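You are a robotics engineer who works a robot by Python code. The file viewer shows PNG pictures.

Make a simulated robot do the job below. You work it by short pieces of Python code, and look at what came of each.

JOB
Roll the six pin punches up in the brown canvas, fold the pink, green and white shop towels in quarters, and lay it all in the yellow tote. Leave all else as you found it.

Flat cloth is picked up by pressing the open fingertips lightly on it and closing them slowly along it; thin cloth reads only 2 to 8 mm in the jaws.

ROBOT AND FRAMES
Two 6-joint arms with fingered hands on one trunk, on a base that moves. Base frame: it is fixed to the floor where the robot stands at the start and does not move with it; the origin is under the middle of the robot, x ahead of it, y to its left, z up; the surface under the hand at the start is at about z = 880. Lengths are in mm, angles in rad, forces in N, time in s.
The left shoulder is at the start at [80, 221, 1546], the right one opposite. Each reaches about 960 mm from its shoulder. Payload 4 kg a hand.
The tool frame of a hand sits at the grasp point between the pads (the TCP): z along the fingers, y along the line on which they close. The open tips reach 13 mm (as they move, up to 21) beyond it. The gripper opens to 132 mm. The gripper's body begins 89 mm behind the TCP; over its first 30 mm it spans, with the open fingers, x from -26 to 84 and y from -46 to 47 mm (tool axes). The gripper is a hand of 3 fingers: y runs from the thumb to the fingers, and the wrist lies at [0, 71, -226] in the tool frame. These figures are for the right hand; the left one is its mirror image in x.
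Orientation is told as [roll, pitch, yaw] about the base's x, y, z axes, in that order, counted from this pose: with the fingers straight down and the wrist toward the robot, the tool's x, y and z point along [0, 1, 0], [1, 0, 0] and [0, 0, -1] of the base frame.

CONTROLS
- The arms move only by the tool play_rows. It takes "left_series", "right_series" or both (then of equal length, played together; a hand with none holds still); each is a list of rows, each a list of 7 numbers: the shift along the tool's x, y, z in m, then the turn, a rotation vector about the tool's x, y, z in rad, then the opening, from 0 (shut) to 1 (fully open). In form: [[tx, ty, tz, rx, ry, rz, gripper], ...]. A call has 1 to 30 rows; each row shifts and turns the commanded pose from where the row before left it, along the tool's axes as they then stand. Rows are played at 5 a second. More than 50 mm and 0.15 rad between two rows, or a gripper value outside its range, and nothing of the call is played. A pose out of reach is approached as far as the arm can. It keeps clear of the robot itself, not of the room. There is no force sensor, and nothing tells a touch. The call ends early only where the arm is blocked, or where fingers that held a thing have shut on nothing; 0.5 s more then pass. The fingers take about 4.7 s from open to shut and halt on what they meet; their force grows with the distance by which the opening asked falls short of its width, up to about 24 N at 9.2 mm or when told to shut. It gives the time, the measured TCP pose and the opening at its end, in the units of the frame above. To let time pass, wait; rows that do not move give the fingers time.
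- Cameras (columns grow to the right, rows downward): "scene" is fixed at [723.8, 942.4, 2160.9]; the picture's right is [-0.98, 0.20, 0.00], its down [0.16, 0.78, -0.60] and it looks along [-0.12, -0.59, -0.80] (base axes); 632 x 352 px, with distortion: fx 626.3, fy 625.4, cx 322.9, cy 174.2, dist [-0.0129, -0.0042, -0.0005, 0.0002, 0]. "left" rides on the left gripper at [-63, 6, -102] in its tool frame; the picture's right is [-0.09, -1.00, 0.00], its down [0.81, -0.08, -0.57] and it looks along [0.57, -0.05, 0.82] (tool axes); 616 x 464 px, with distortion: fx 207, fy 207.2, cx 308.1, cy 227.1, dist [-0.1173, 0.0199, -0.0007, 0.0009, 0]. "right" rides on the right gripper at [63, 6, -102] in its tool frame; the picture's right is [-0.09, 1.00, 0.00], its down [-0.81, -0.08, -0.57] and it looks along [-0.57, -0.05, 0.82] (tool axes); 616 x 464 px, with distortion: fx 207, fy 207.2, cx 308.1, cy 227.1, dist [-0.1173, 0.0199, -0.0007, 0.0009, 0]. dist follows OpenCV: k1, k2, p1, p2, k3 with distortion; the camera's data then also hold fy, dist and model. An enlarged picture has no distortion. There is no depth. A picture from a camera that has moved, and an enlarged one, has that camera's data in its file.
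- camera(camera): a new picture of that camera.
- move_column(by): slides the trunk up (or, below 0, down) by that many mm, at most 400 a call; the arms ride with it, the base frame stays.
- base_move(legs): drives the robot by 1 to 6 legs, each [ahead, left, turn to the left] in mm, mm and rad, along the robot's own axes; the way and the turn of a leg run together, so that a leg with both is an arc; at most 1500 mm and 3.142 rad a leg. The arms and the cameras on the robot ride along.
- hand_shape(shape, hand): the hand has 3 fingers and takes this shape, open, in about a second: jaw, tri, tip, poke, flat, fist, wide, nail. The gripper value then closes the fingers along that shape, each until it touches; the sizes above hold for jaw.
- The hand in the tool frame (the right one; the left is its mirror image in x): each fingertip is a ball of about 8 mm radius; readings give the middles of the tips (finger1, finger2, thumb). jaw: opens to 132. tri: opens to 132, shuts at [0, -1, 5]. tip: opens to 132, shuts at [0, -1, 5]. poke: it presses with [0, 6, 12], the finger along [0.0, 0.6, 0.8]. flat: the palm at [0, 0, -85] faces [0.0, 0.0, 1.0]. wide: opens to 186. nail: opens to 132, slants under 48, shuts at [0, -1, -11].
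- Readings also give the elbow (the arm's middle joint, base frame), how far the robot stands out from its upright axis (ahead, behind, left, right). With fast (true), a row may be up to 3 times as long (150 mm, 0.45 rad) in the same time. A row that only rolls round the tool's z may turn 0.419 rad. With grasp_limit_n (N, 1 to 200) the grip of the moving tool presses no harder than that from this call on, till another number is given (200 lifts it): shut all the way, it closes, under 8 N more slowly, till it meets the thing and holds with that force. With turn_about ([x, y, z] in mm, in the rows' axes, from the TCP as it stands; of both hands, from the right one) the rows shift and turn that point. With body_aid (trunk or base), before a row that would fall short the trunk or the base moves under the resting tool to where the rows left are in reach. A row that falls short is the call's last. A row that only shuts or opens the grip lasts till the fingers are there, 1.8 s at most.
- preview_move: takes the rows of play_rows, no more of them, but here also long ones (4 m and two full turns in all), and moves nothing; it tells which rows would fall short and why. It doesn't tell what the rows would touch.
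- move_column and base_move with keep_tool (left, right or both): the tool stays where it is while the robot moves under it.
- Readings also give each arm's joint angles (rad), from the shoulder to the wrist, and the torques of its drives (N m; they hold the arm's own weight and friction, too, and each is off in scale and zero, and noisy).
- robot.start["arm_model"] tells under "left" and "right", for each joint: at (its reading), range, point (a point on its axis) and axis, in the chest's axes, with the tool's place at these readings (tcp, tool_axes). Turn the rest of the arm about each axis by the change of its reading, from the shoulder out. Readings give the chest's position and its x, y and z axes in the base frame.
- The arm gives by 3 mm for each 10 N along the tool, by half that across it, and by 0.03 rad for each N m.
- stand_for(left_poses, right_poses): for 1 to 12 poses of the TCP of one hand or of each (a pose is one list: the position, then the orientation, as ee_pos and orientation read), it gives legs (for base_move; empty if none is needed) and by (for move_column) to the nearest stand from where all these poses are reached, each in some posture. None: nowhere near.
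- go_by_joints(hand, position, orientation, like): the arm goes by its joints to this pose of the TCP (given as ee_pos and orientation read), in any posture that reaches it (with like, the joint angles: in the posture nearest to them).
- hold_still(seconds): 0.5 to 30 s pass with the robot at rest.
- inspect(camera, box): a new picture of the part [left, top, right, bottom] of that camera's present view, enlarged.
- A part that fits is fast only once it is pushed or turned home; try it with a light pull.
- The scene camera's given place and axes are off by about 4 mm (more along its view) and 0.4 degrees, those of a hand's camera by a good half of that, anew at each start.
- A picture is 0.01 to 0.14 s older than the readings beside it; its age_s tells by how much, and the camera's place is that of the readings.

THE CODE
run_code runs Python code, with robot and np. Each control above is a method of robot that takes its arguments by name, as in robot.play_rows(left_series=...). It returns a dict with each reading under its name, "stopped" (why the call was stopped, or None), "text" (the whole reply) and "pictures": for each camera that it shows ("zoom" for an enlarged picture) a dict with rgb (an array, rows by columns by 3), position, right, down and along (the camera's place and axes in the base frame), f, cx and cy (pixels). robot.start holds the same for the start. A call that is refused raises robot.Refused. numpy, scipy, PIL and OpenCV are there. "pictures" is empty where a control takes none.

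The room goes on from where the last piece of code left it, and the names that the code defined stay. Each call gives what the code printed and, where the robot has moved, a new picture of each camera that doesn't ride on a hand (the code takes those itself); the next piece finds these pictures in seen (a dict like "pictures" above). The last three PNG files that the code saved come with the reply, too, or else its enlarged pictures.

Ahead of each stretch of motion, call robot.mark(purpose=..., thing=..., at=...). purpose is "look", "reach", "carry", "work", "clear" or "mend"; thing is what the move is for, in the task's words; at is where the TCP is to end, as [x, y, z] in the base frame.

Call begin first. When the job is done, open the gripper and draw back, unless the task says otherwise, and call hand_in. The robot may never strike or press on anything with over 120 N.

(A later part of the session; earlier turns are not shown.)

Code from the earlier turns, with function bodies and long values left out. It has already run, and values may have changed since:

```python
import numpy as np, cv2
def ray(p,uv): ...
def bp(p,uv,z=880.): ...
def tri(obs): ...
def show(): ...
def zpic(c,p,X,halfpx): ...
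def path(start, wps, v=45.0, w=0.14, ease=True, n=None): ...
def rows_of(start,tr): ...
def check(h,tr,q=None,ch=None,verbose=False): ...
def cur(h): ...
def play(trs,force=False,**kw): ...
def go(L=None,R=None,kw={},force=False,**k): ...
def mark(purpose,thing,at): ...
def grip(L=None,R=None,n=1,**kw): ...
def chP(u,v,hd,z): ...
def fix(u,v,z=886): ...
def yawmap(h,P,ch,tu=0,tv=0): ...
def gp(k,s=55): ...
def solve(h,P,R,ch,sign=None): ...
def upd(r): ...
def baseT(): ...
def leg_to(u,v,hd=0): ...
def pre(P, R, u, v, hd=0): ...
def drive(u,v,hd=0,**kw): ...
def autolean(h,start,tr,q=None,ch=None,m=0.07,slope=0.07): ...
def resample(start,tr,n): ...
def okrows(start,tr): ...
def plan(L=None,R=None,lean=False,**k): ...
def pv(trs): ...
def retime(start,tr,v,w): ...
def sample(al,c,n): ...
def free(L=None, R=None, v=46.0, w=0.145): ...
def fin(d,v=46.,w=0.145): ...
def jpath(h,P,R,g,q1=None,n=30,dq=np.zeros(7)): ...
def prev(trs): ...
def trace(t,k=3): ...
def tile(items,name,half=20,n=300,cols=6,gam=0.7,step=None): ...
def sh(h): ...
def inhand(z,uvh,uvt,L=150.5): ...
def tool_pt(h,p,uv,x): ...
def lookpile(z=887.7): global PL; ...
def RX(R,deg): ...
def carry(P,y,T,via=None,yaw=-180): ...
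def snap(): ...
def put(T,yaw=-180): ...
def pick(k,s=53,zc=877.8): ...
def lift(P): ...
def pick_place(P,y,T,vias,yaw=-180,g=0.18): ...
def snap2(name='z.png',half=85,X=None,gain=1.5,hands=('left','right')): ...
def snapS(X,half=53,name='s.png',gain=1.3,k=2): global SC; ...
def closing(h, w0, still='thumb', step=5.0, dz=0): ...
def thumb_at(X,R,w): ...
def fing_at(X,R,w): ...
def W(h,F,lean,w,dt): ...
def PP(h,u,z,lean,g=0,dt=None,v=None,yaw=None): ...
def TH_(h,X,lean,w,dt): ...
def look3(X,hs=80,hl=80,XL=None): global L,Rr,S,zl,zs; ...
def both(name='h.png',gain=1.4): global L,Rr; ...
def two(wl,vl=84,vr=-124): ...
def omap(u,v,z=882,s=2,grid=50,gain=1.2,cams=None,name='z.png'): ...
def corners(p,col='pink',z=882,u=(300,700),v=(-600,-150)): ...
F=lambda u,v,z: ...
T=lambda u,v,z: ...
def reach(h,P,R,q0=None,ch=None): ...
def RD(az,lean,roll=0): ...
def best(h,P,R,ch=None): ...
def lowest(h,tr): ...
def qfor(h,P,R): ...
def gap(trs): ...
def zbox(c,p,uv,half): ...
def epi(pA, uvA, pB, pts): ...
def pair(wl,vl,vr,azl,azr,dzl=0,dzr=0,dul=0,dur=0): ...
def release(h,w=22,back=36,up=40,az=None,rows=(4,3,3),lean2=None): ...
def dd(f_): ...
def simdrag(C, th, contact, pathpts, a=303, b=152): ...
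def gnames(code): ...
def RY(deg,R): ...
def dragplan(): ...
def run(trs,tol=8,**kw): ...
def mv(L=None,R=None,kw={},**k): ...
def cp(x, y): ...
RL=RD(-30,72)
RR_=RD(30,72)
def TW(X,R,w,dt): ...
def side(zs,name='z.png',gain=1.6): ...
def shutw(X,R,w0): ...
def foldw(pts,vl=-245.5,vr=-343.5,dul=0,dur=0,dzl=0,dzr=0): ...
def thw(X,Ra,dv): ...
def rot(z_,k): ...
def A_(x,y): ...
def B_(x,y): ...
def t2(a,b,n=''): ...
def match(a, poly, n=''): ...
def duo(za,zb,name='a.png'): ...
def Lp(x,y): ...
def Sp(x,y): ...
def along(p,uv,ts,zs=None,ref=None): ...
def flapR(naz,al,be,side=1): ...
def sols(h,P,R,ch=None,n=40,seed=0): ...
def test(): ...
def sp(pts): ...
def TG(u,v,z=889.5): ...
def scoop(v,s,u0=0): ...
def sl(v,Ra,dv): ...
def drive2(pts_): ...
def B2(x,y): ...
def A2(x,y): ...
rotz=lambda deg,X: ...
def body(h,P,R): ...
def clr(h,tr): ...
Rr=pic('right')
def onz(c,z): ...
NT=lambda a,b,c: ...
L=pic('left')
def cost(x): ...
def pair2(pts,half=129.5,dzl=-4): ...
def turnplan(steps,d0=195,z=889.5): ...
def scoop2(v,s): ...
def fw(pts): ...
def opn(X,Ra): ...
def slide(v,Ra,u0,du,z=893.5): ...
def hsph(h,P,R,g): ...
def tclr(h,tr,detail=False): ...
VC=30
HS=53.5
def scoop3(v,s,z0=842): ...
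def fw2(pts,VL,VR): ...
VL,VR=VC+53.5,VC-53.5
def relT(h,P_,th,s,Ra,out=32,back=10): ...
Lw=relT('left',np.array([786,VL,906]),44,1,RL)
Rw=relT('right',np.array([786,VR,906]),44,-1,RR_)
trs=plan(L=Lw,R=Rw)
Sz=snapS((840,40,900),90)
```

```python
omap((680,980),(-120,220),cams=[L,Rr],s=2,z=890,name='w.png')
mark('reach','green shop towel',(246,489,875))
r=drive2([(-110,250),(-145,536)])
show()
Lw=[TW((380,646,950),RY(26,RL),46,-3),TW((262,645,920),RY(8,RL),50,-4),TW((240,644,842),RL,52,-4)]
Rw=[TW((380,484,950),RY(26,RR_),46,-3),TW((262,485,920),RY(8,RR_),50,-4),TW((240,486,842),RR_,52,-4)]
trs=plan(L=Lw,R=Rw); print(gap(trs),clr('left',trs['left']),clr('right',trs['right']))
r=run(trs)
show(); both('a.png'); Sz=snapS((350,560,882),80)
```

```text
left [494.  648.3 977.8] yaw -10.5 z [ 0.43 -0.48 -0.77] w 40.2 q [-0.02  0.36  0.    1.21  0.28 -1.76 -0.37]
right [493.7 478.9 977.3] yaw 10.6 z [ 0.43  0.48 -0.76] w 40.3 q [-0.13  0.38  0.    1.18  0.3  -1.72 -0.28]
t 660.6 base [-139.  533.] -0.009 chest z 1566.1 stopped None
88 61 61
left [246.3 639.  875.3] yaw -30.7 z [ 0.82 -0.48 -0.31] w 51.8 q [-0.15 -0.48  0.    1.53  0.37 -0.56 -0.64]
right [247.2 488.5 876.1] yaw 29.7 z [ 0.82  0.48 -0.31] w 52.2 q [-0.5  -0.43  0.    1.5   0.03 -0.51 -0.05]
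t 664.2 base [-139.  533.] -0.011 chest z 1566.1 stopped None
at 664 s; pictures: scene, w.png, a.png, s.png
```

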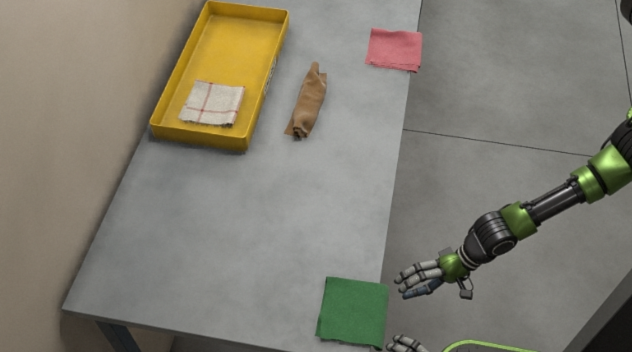

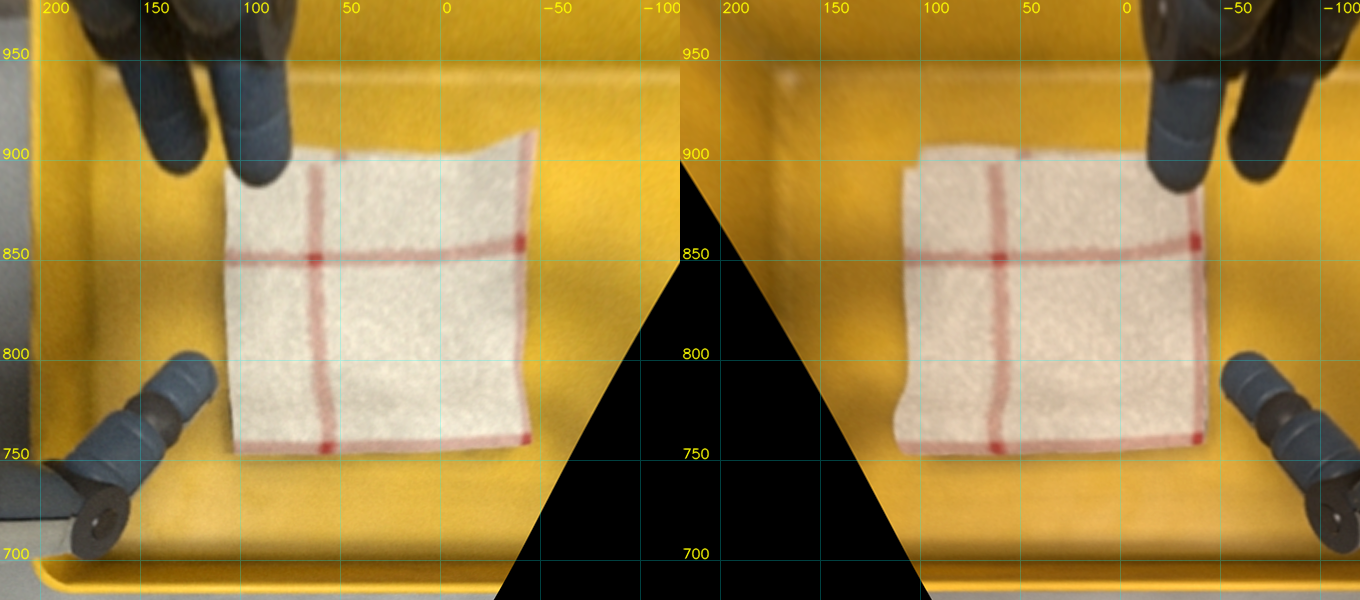

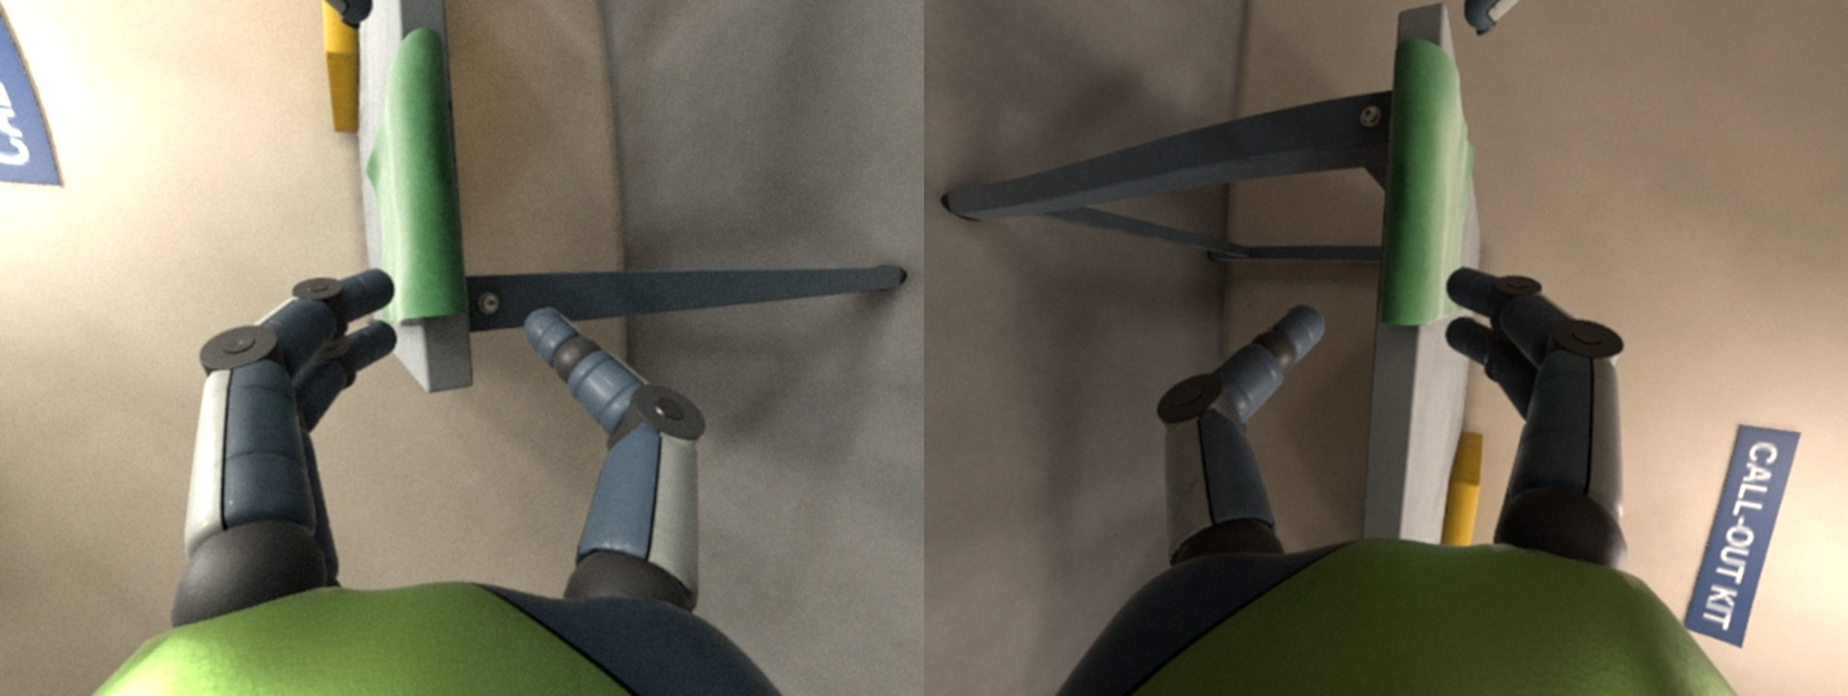

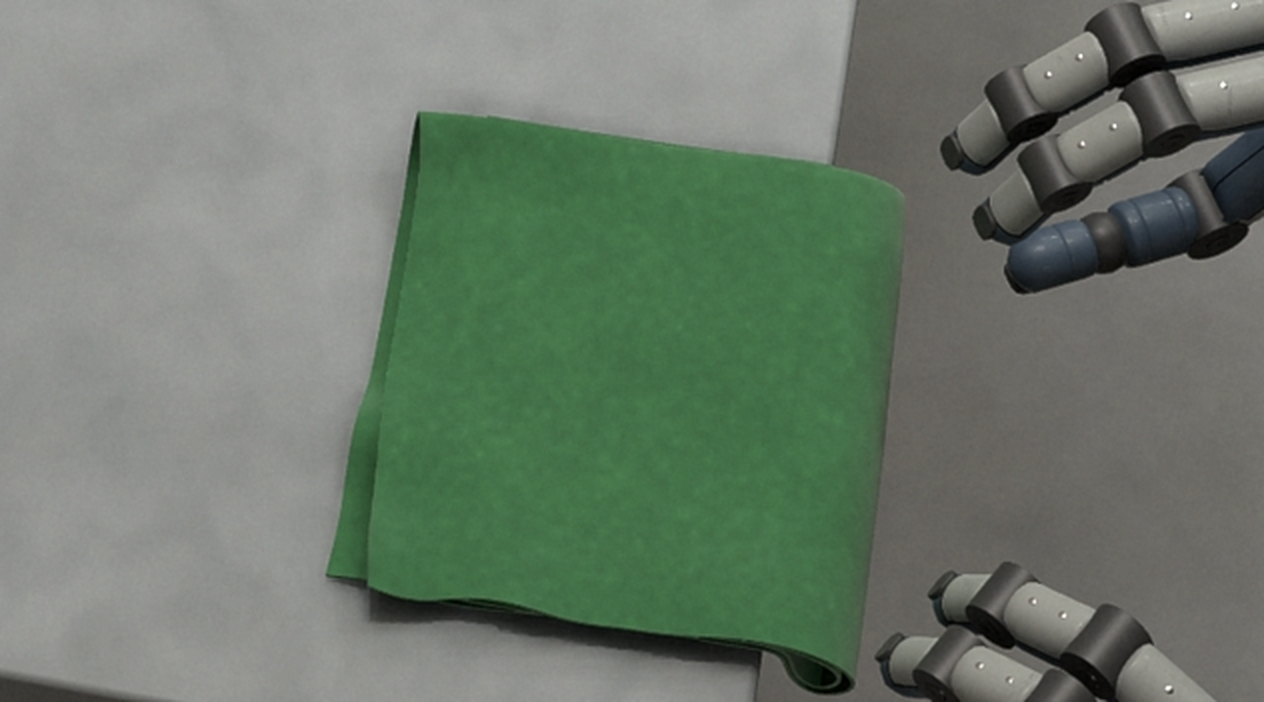

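```python
print('left end',tri([cp(461,316),cp(1397,50)]),tri([cp(445,317),cp(1412,40)]))
print('right end',tri([cp(440,36),cp(1385,321)]),tri([cp(423,28),cp(1403,325)]))
print('leg bolt',tri([cp(488,302),cp(1370,116)]))
print('bench corner',tri([cp(429,391),cp(1442,4)]),tri([cp(472,386),cp(1399,11)]))
```

```text
left end (array([287.68475207, 637.09255586, 858.6364058 ]), [np.float64(0.7772699052412951), np.float64(0.7772699052412249)]) (array([282.18333285, 636.63970525, 868.68063053]), [np.float64(0.9263201969389104), np.float64(0.9263201969388326)])
right end (array([288.70119246, 486.53231004, 860.2449516 ]), [np.float64(1.744254128750041), np.float64(1.744254128750033)]) (array([286.76117257, 485.38385975, 870.50561588]), [np.float64(2.424982983728261), np.float64(2.4249829837282877)])
leg bolt (array([335.19952048, 630.77433969, 823.80052044]), [np.float64(0.34390078465830054), np.float64(0.3439007846582736)])
bench corner (array([307.05123408, 679.75588878, 876.95000313]), [np.float64(0.3165251028159264), np.float64(0.3165251028157673)]) (array([307.06228835, 680.95841469, 850.00861934]), [np.float64(0.2034485455695355), np.float64(0.20344854556943423)])
at 664 s; pictures: none, as the robot has not moved
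```

```python
def scoop4(v,s,du=0):
    return [TW((280+du,v+s*7,837),RD(-s*30,82),56,-2),TW((301+du,v,839),RD(-s*30,86),56,-2),TW((296+du,v,846),RD(-s*30,86),54,-1.5),TW((290+du,v,854),RD(-s*30,84),50,-1.5),TW((286+du,v,863),RD(-s*30,80),44,-1.5),TW((289+du,v,872),RD(-s*30,72),36,-2.5)]
vl,vr=616,507
trs=plan(L=scoop4(vl,1,1.5),R=scoop4(vr,-1,1.5)); print(gap(trs),len(trs['left']))
mark('reach','green shop towel',tuple(trs['right'][-1][0]))
r=run(trs)
show(); both('a.png'); Sz=snapS((340,560,882),80)
```

```text
42 11
left [295.2 613.2 897.7] yaw -30.8 z [ 0.83 -0.47 -0.31] w 35.8 q [-0.24 -0.39  0.    1.55  0.24 -0.63 -0.43]
right [295.6 507.9 898.4] yaw 30.4 z [ 0.82  0.48 -0.31] w 36.2 q [-0.48 -0.34  0.    1.52  0.05 -0.62 -0.09]
t 667.2 base [-139.  533.] -0.011 chest z 1566.1 stopped None
at 667 s; pictures: scene, a.png, s.png
```

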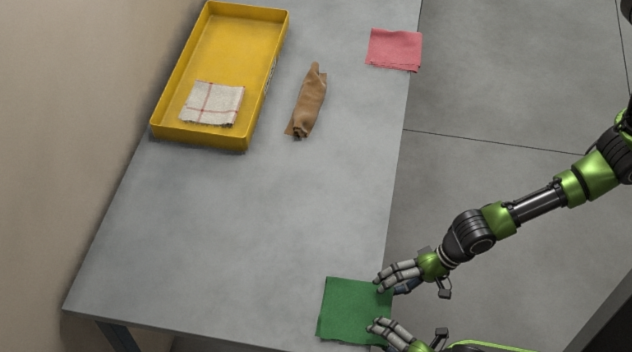

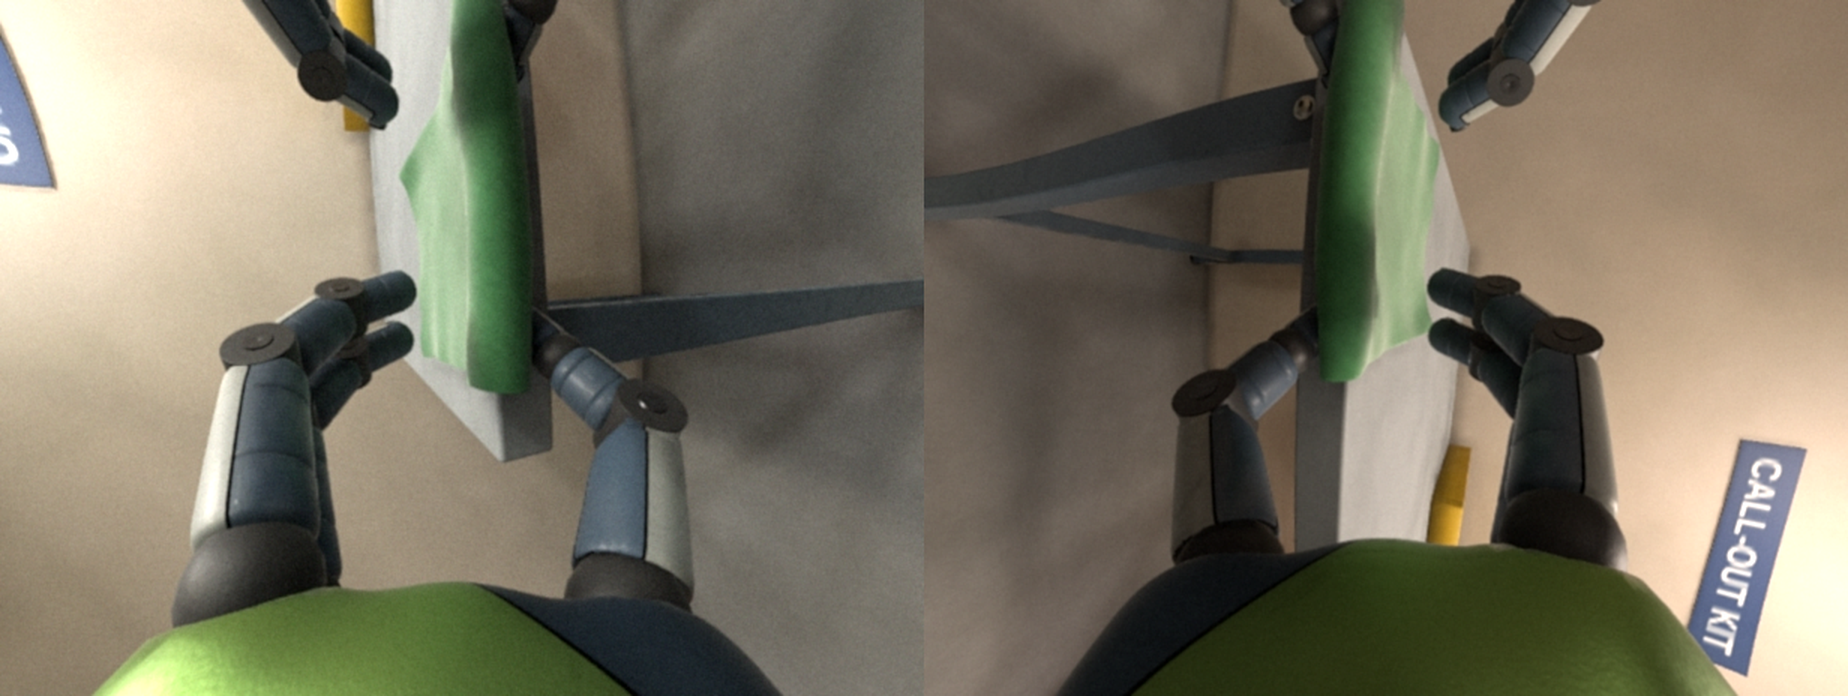

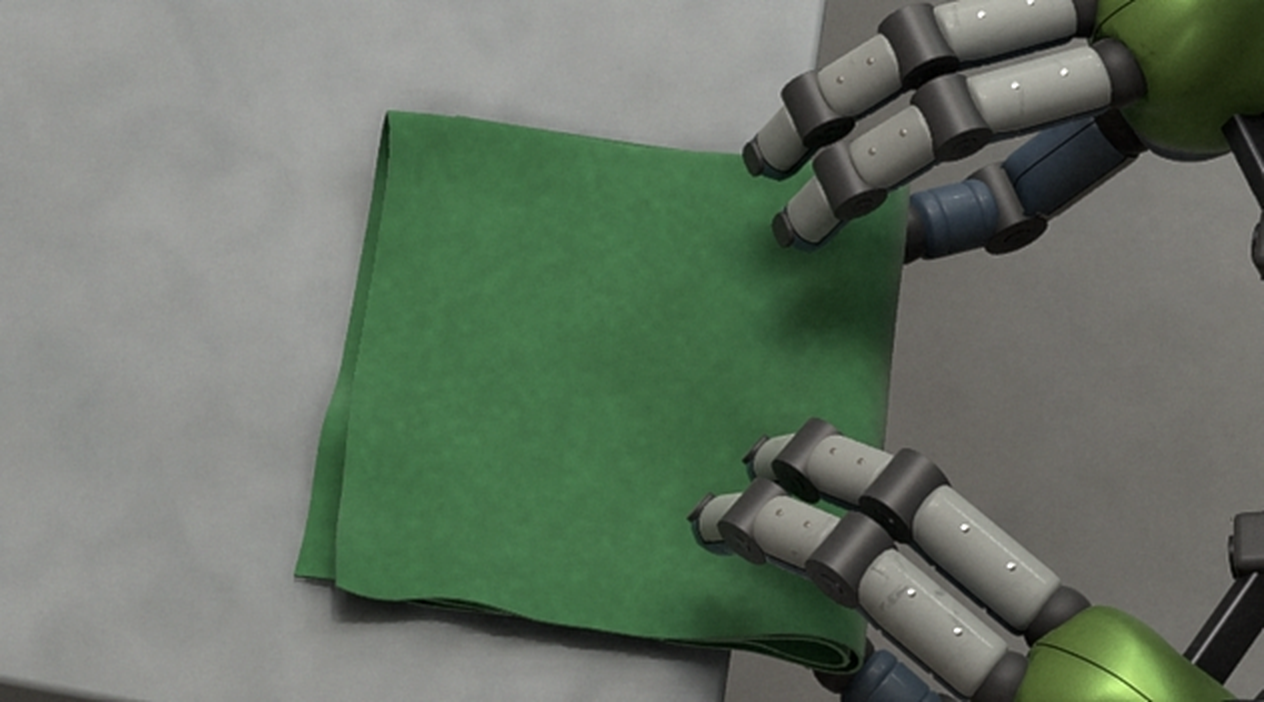

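```python
mark('reach','green shop towel',(290,507,888))
r=mv(L=shutw((290,vl,876.5),RL,36),R=shutw((290,vr,876.5),RR_,36))
show()
VL,VR=vl-0.3,vr+0.3; HS=(VL-VR)/2
mark('carry','green shop towel',(905,VC-HS,1112))
r=mv(**fw2([(292,915,6,-2),(301,965,16,-3),(331,1025,24,-3),(400,1080,26,-3),(490,1108,26,-3),(610,1116,26,-5)],VL,VR))
show(); both('a.png')
```

```text
left [290.2 615.2 887.4] yaw -31.0 z [ 0.83 -0.47 -0.31] w 0.0 q [-0.24 -0.39  0.    1.51  0.25 -0.6  -0.45]
right [291.1 506.  888.1] yaw 30.4 z [ 0.82  0.48 -0.3 ] w 0.0 q [-0.48 -0.34  0.    1.48  0.05 -0.58 -0.09]
t 669.1 base [-139.  533.] -0.011 chest z 1566.1 stopped None
left [ 610.5  614.1 1115.8] yaw -13.1 z [ 0.61 -0.47 -0.64] w 0.0 q [-0.08  0.57  0.    1.23  0.27 -1.73 -0.33]
right [ 611.2  506.3 1115.8] yaw 13.0 z [ 0.61  0.47 -0.64] w 0.0 q [-0.17  0.6   0.    1.18  0.26 -1.69 -0.25]
t 674.0 base [-139.  533.] -0.011 chest z 1566.1 stopped None
at 674 s; pictures: scene, a.png
```

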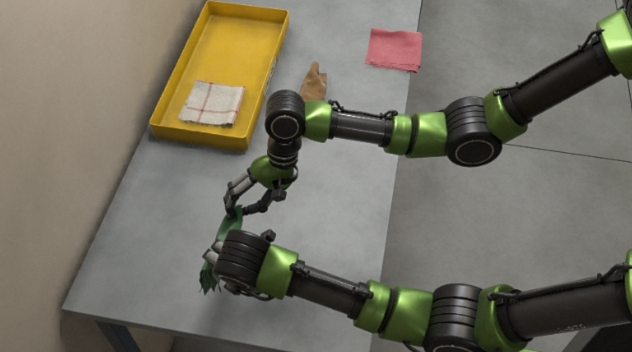

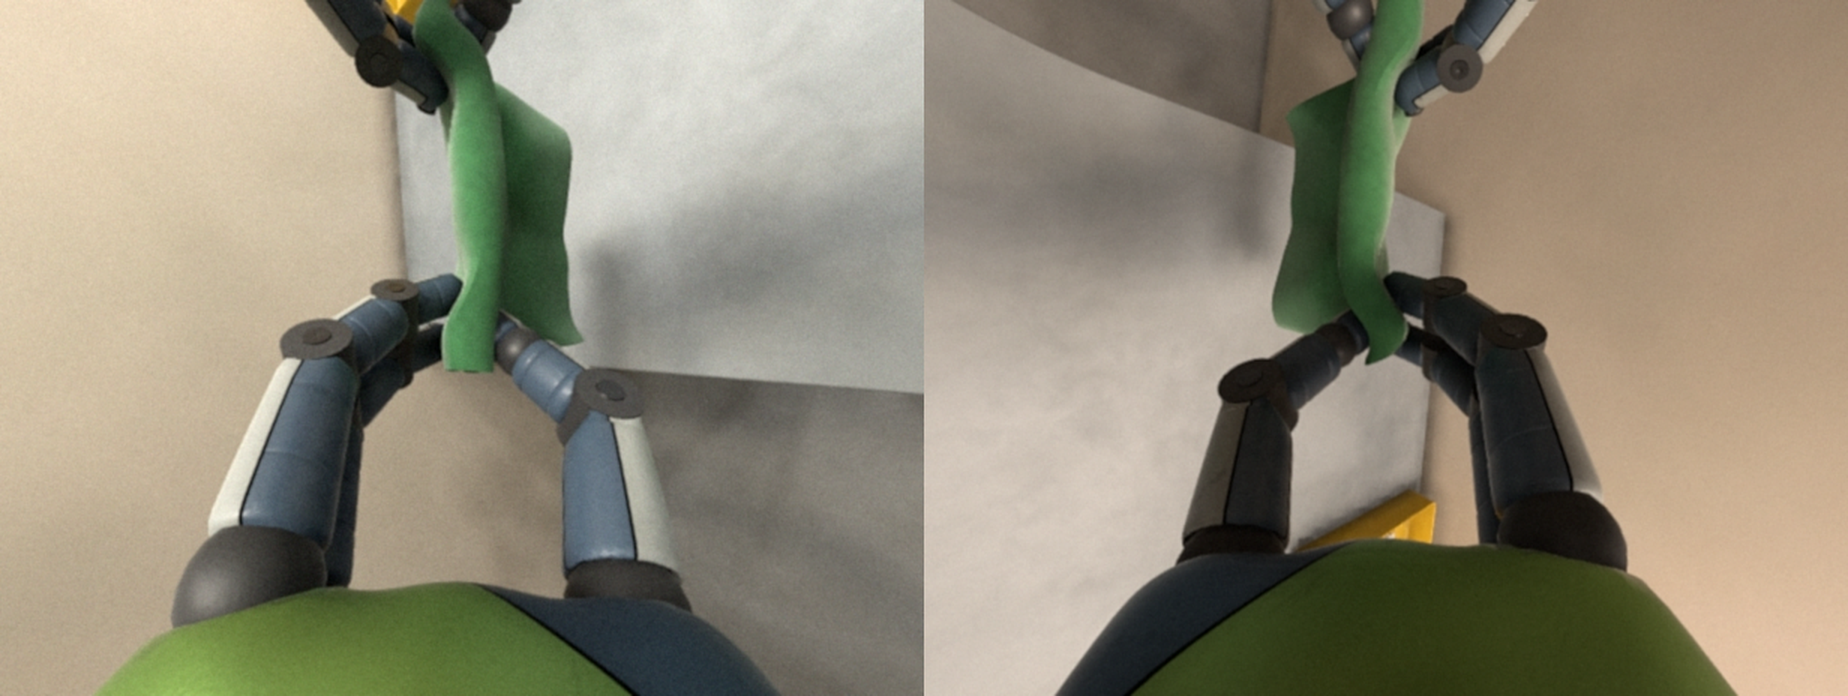

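```python
VC=32
r=drive2([(-110,250),(150,5)])
show(); both('a.png'); Sz=snapS((900,60,990),70)
```

```text
left [ 907.7   96.9 1115.4] yaw -12.5 z [ 0.61 -0.47 -0.64] w 0.0 q [-0.08  0.57  0.    1.23  0.27 -1.73 -0.33]
right [ 909.6  -11.4 1115.4] yaw 13.6 z [ 0.6   0.48 -0.64] w 0.0 q [-0.17  0.61  0.    1.18  0.26 -1.69 -0.25]
t 680.7 base [156.  11.] 0.007 chest z 1566.1 stopped None
at 681 s; pictures: scene, a.png, s.png
```

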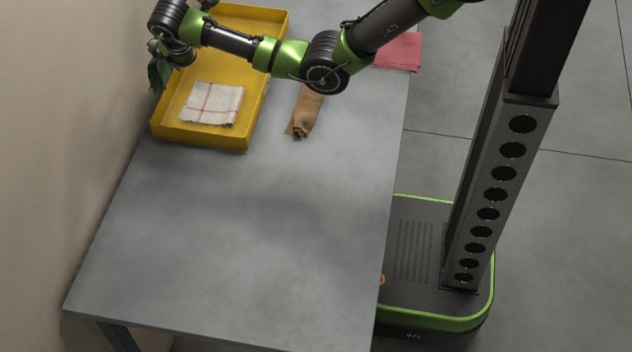

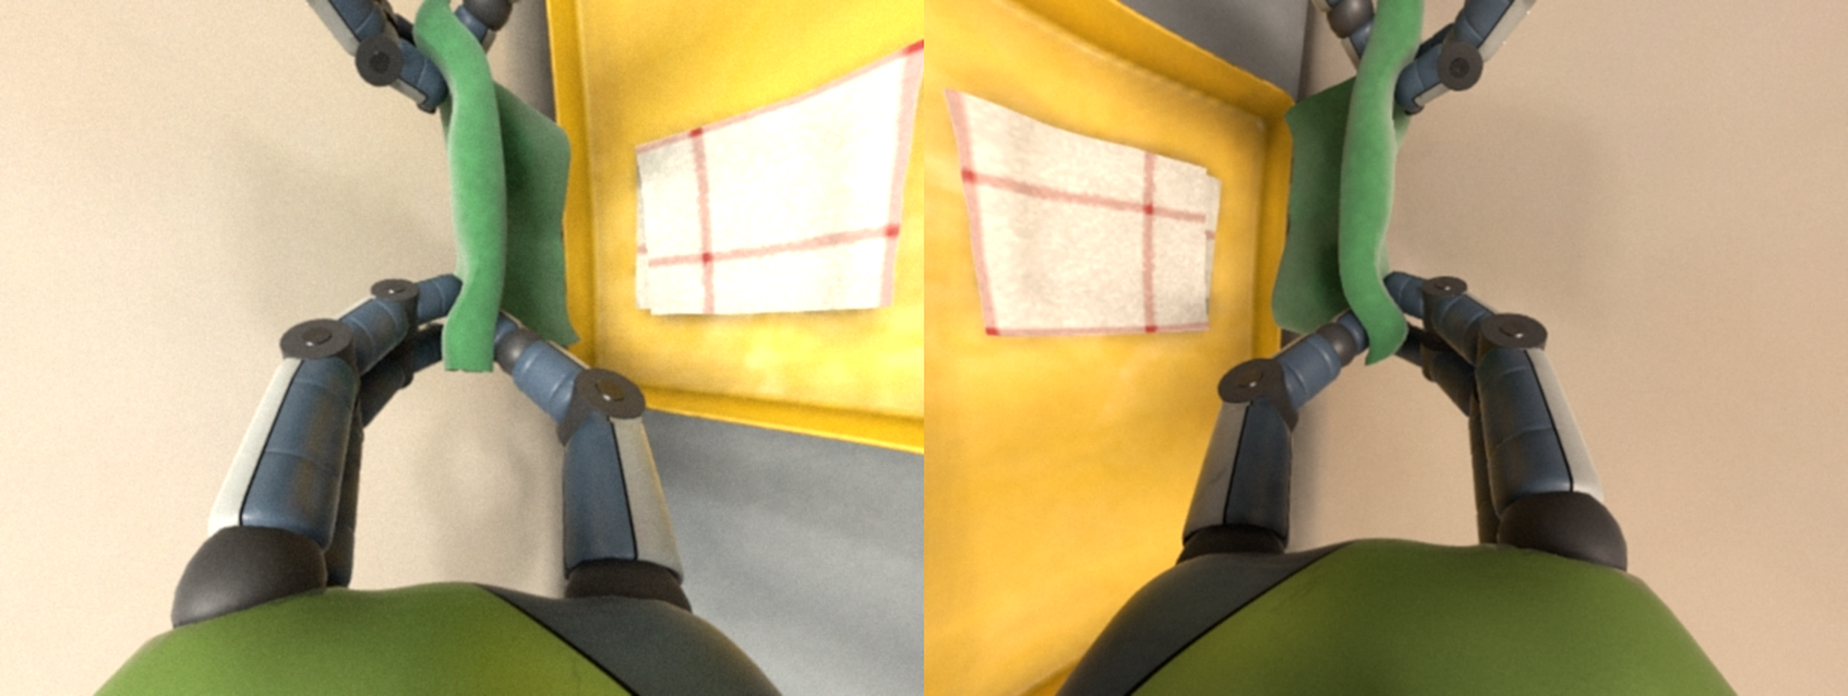

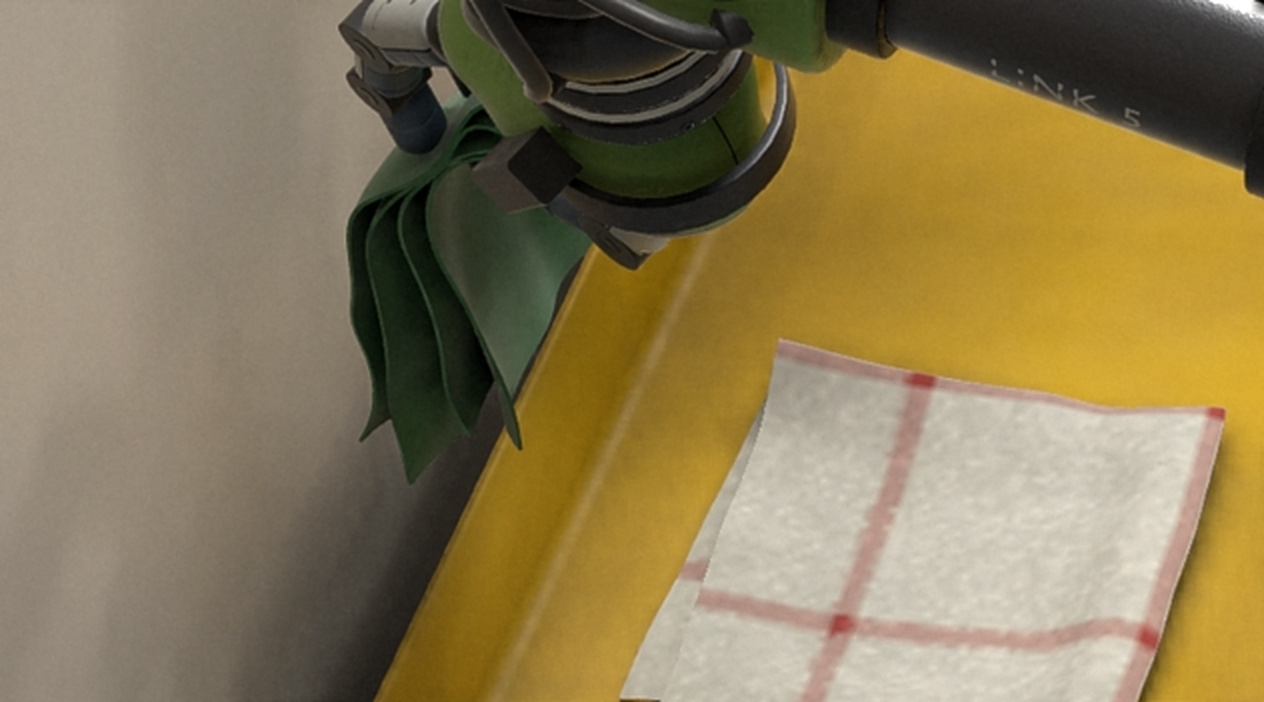

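```python
print('bottom corner',tri([cp(580,341),cp(1288,113)]), tri([cp(580,341),cp(1288,113),(Sz,(521/2,449/2))]))
for px in ((521,449),(470,435),(411,484),(361,441)):
    d=ray(Sz,(px[0]/2,px[1]/2))[0]; o=np.array(Sz['position'])
    for vv in (108,118): print(px,vv,(o+d*(vv-o[1])/d[1]).round())
print('right',tri([cp(570,140),cp(1273,308)]))
print('white loop',tri([cp(893,231),cp(968,175)]),'cross',tri([cp(706,258),cp(1148,209)]), tri([cp(637,150),cp(1210,326)]))
```

```text
bottom corner (array([ 912.35454714,  117.97655706, 1005.02444579]), [np.float64(1.8577342483093637), np.float64(1.8577342483096357)]) (array([ 911.38689464,  117.0613966 , 1007.36433649]), [np.float64(2.060831746370886), np.float64(1.7837719240371703), np.float64(0.33226069508287215)])
(521, 449) 108 [917. 108. 998.]
(521, 449) 118 [ 911.  118. 1009.]
(470, 435) 108 [ 931.  108. 1000.]
(470, 435) 118 [ 926.  118. 1012.]
(411, 484) 108 [955. 108. 976.]
(411, 484) 118 [949. 118. 987.]
(361, 441) 108 [967. 108. 991.]
(361, 441) 118 [ 960.  118. 1002.]
right (array([ 914.30520541,  -12.46222469, 1000.99332291]), [np.float64(1.4352769615167813), np.float64(1.4352769615163614)])
white loop (array([753.74652883,  58.84273987, 889.82428192]), [np.float64(0.05814518063345653), np.float64(0.05814518063344255)]) cross (array([853.0967535 ,  62.89477733, 878.47649723]), [np.float64(0.43535730518387955), np.float64(0.43535730518389987)]) (array([902.36073362, -35.4565478 , 895.1367238 ]), [np.float64(1.628009261938812), np.float64(1.6280092619390008)])
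at 681 s; pictures: none, as the robot has not moved
```

```python
VL,VR=VC+54,VC-54
mark('carry','green shop towel',(786,VR,915))
trs=plan(**fw2([(888,1092,27,-2),(888,1052,27,-2),(910,1022,26,-3),(908,1008,26,-1.5),(898,997,26,-1.5),(872,988,27,-3)],VL,VR))
print(tclr('left',trs['left']))
r=run(trs)
show(); both('a.png'); Sz=snapS((890,60,940),70)
```

```text
{'near': 113, 'far': 62, 'left': 65, 'right': 405, 'floor': 87, 'wall': 58}
left [871.8  84.9 988.3] yaw -12.9 z [ 0.59 -0.47 -0.65] w 0.0 q [-0.1   0.49  0.    1.    0.26 -1.44 -0.39]
right [871.6 -23.3 987.9] yaw 12.9 z [ 0.6   0.47 -0.65] w 0.0 q [-0.16  0.5   0.    0.98  0.26 -1.42 -0.32]
t 684.9 base [156.  12.] 0.007 chest z 1566.1 stopped None
at 685 s; pictures: scene, a.png, s.png
```

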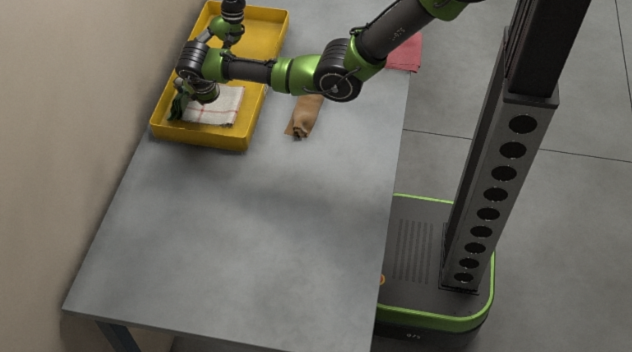

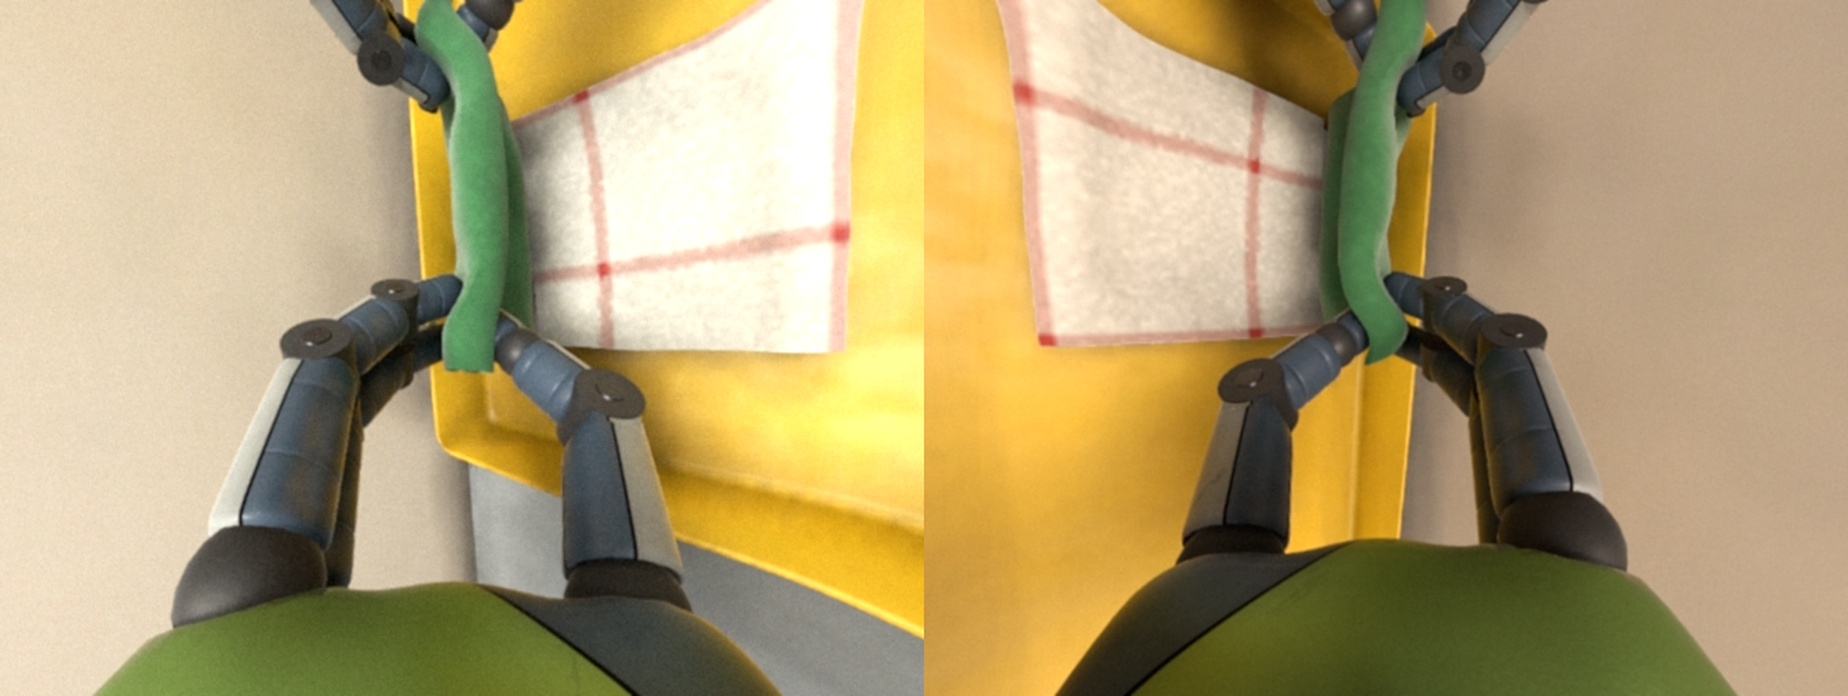

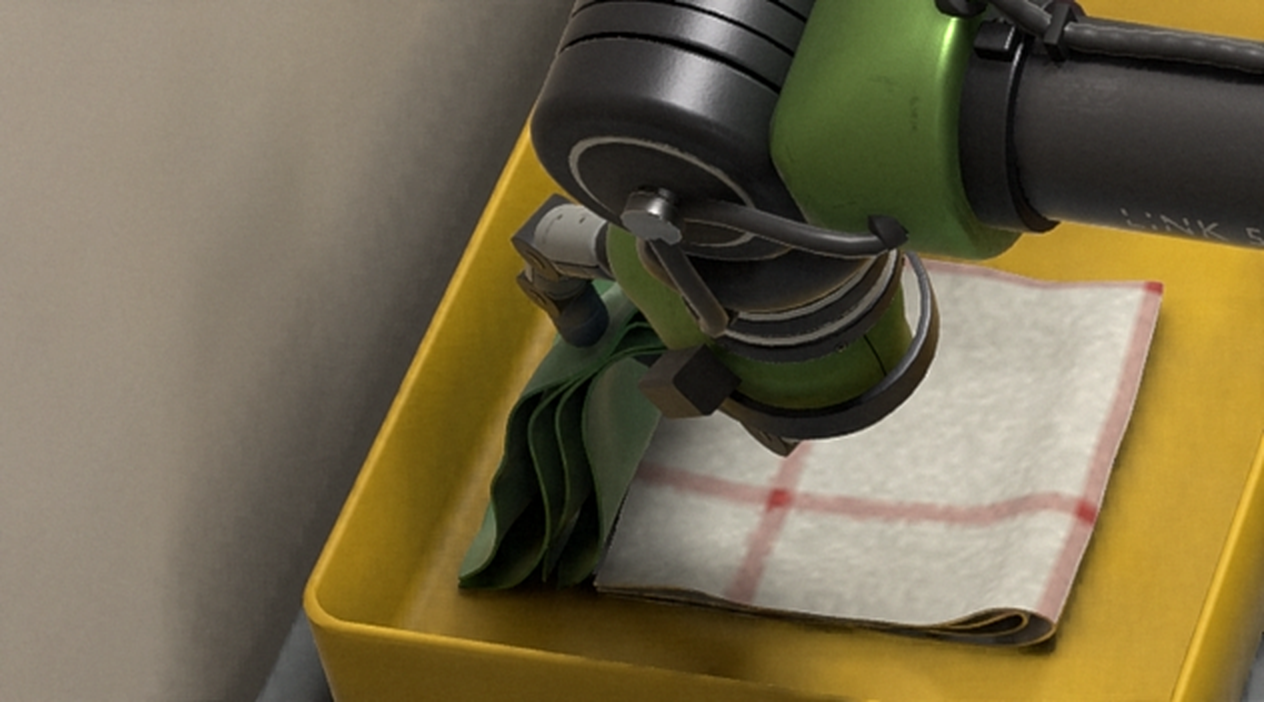

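```python
Sz=snapS((910,95,900),32,gain=1.9)
za=zpic('left',L,(900,40,895),70); zb=zpic('right',Rr,(900,40,895),70); duo(za,zb)
```

```text
at 685 s; pictures: s.png, a.png
```

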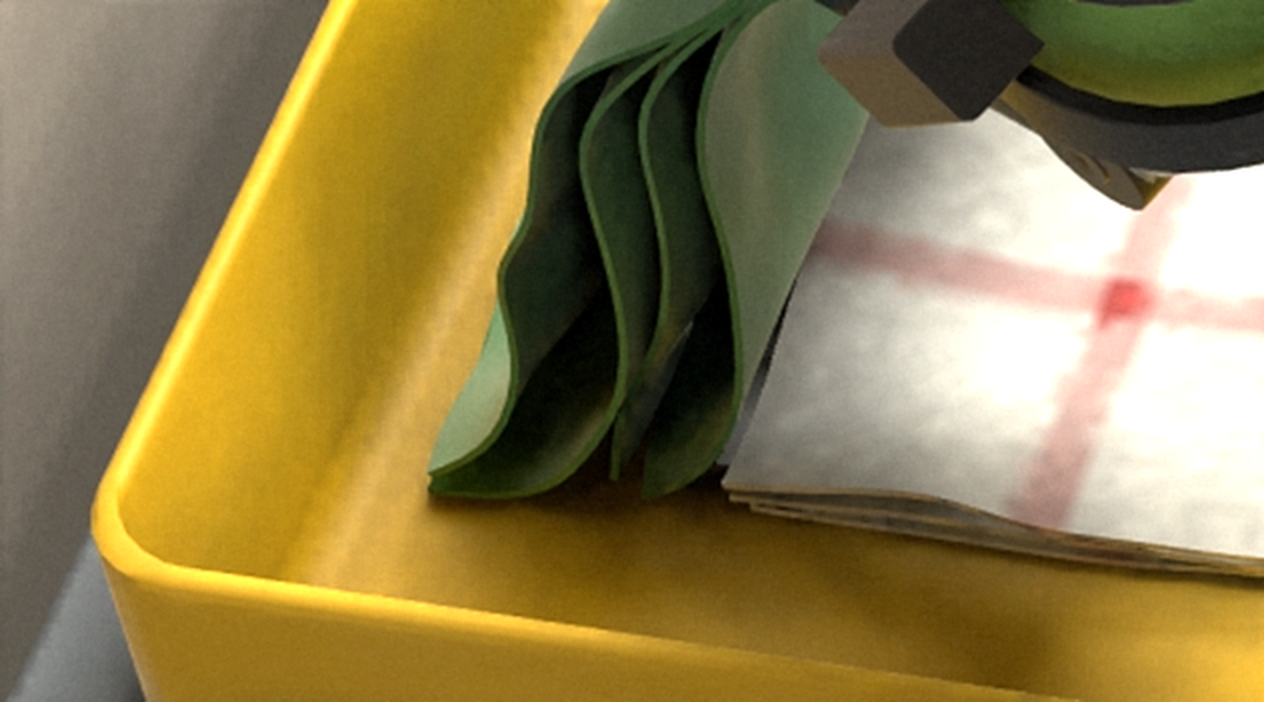

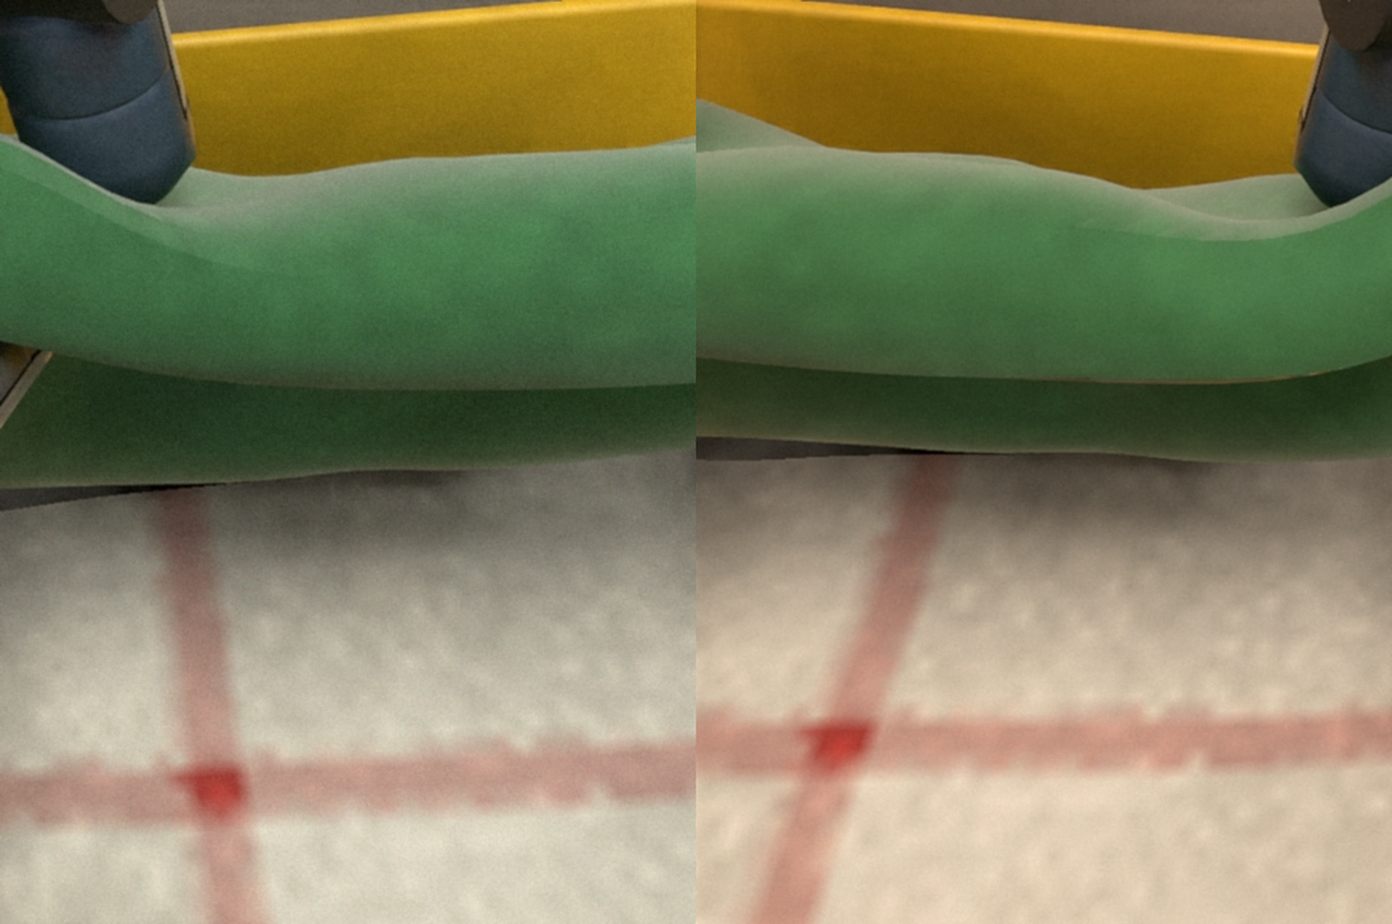

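```python
r=mv(**fw2([(848,979,29,-2),(824,967,33,-2)],VL,VR))
show(); both('a.png'); Sz=snapS((870,70,920),55,gain=1.7)
```

```text
left [823.3  85.2 967.7] yaw -11.6 z [ 0.53 -0.47 -0.71] w 0.0 q [-0.1   0.4   0.    1.1   0.27 -1.55 -0.36]
right [823.1 -23.3 967.4] yaw 11.6 z [ 0.53  0.47 -0.71] w 0.0 q [-0.17  0.41  0.    1.08  0.28 -1.52 -0.28]
t 686.4 base [156.  12.] 0.007 chest z 1566.1 stopped None
at 686 s; pictures: scene, a.png, s.png
```

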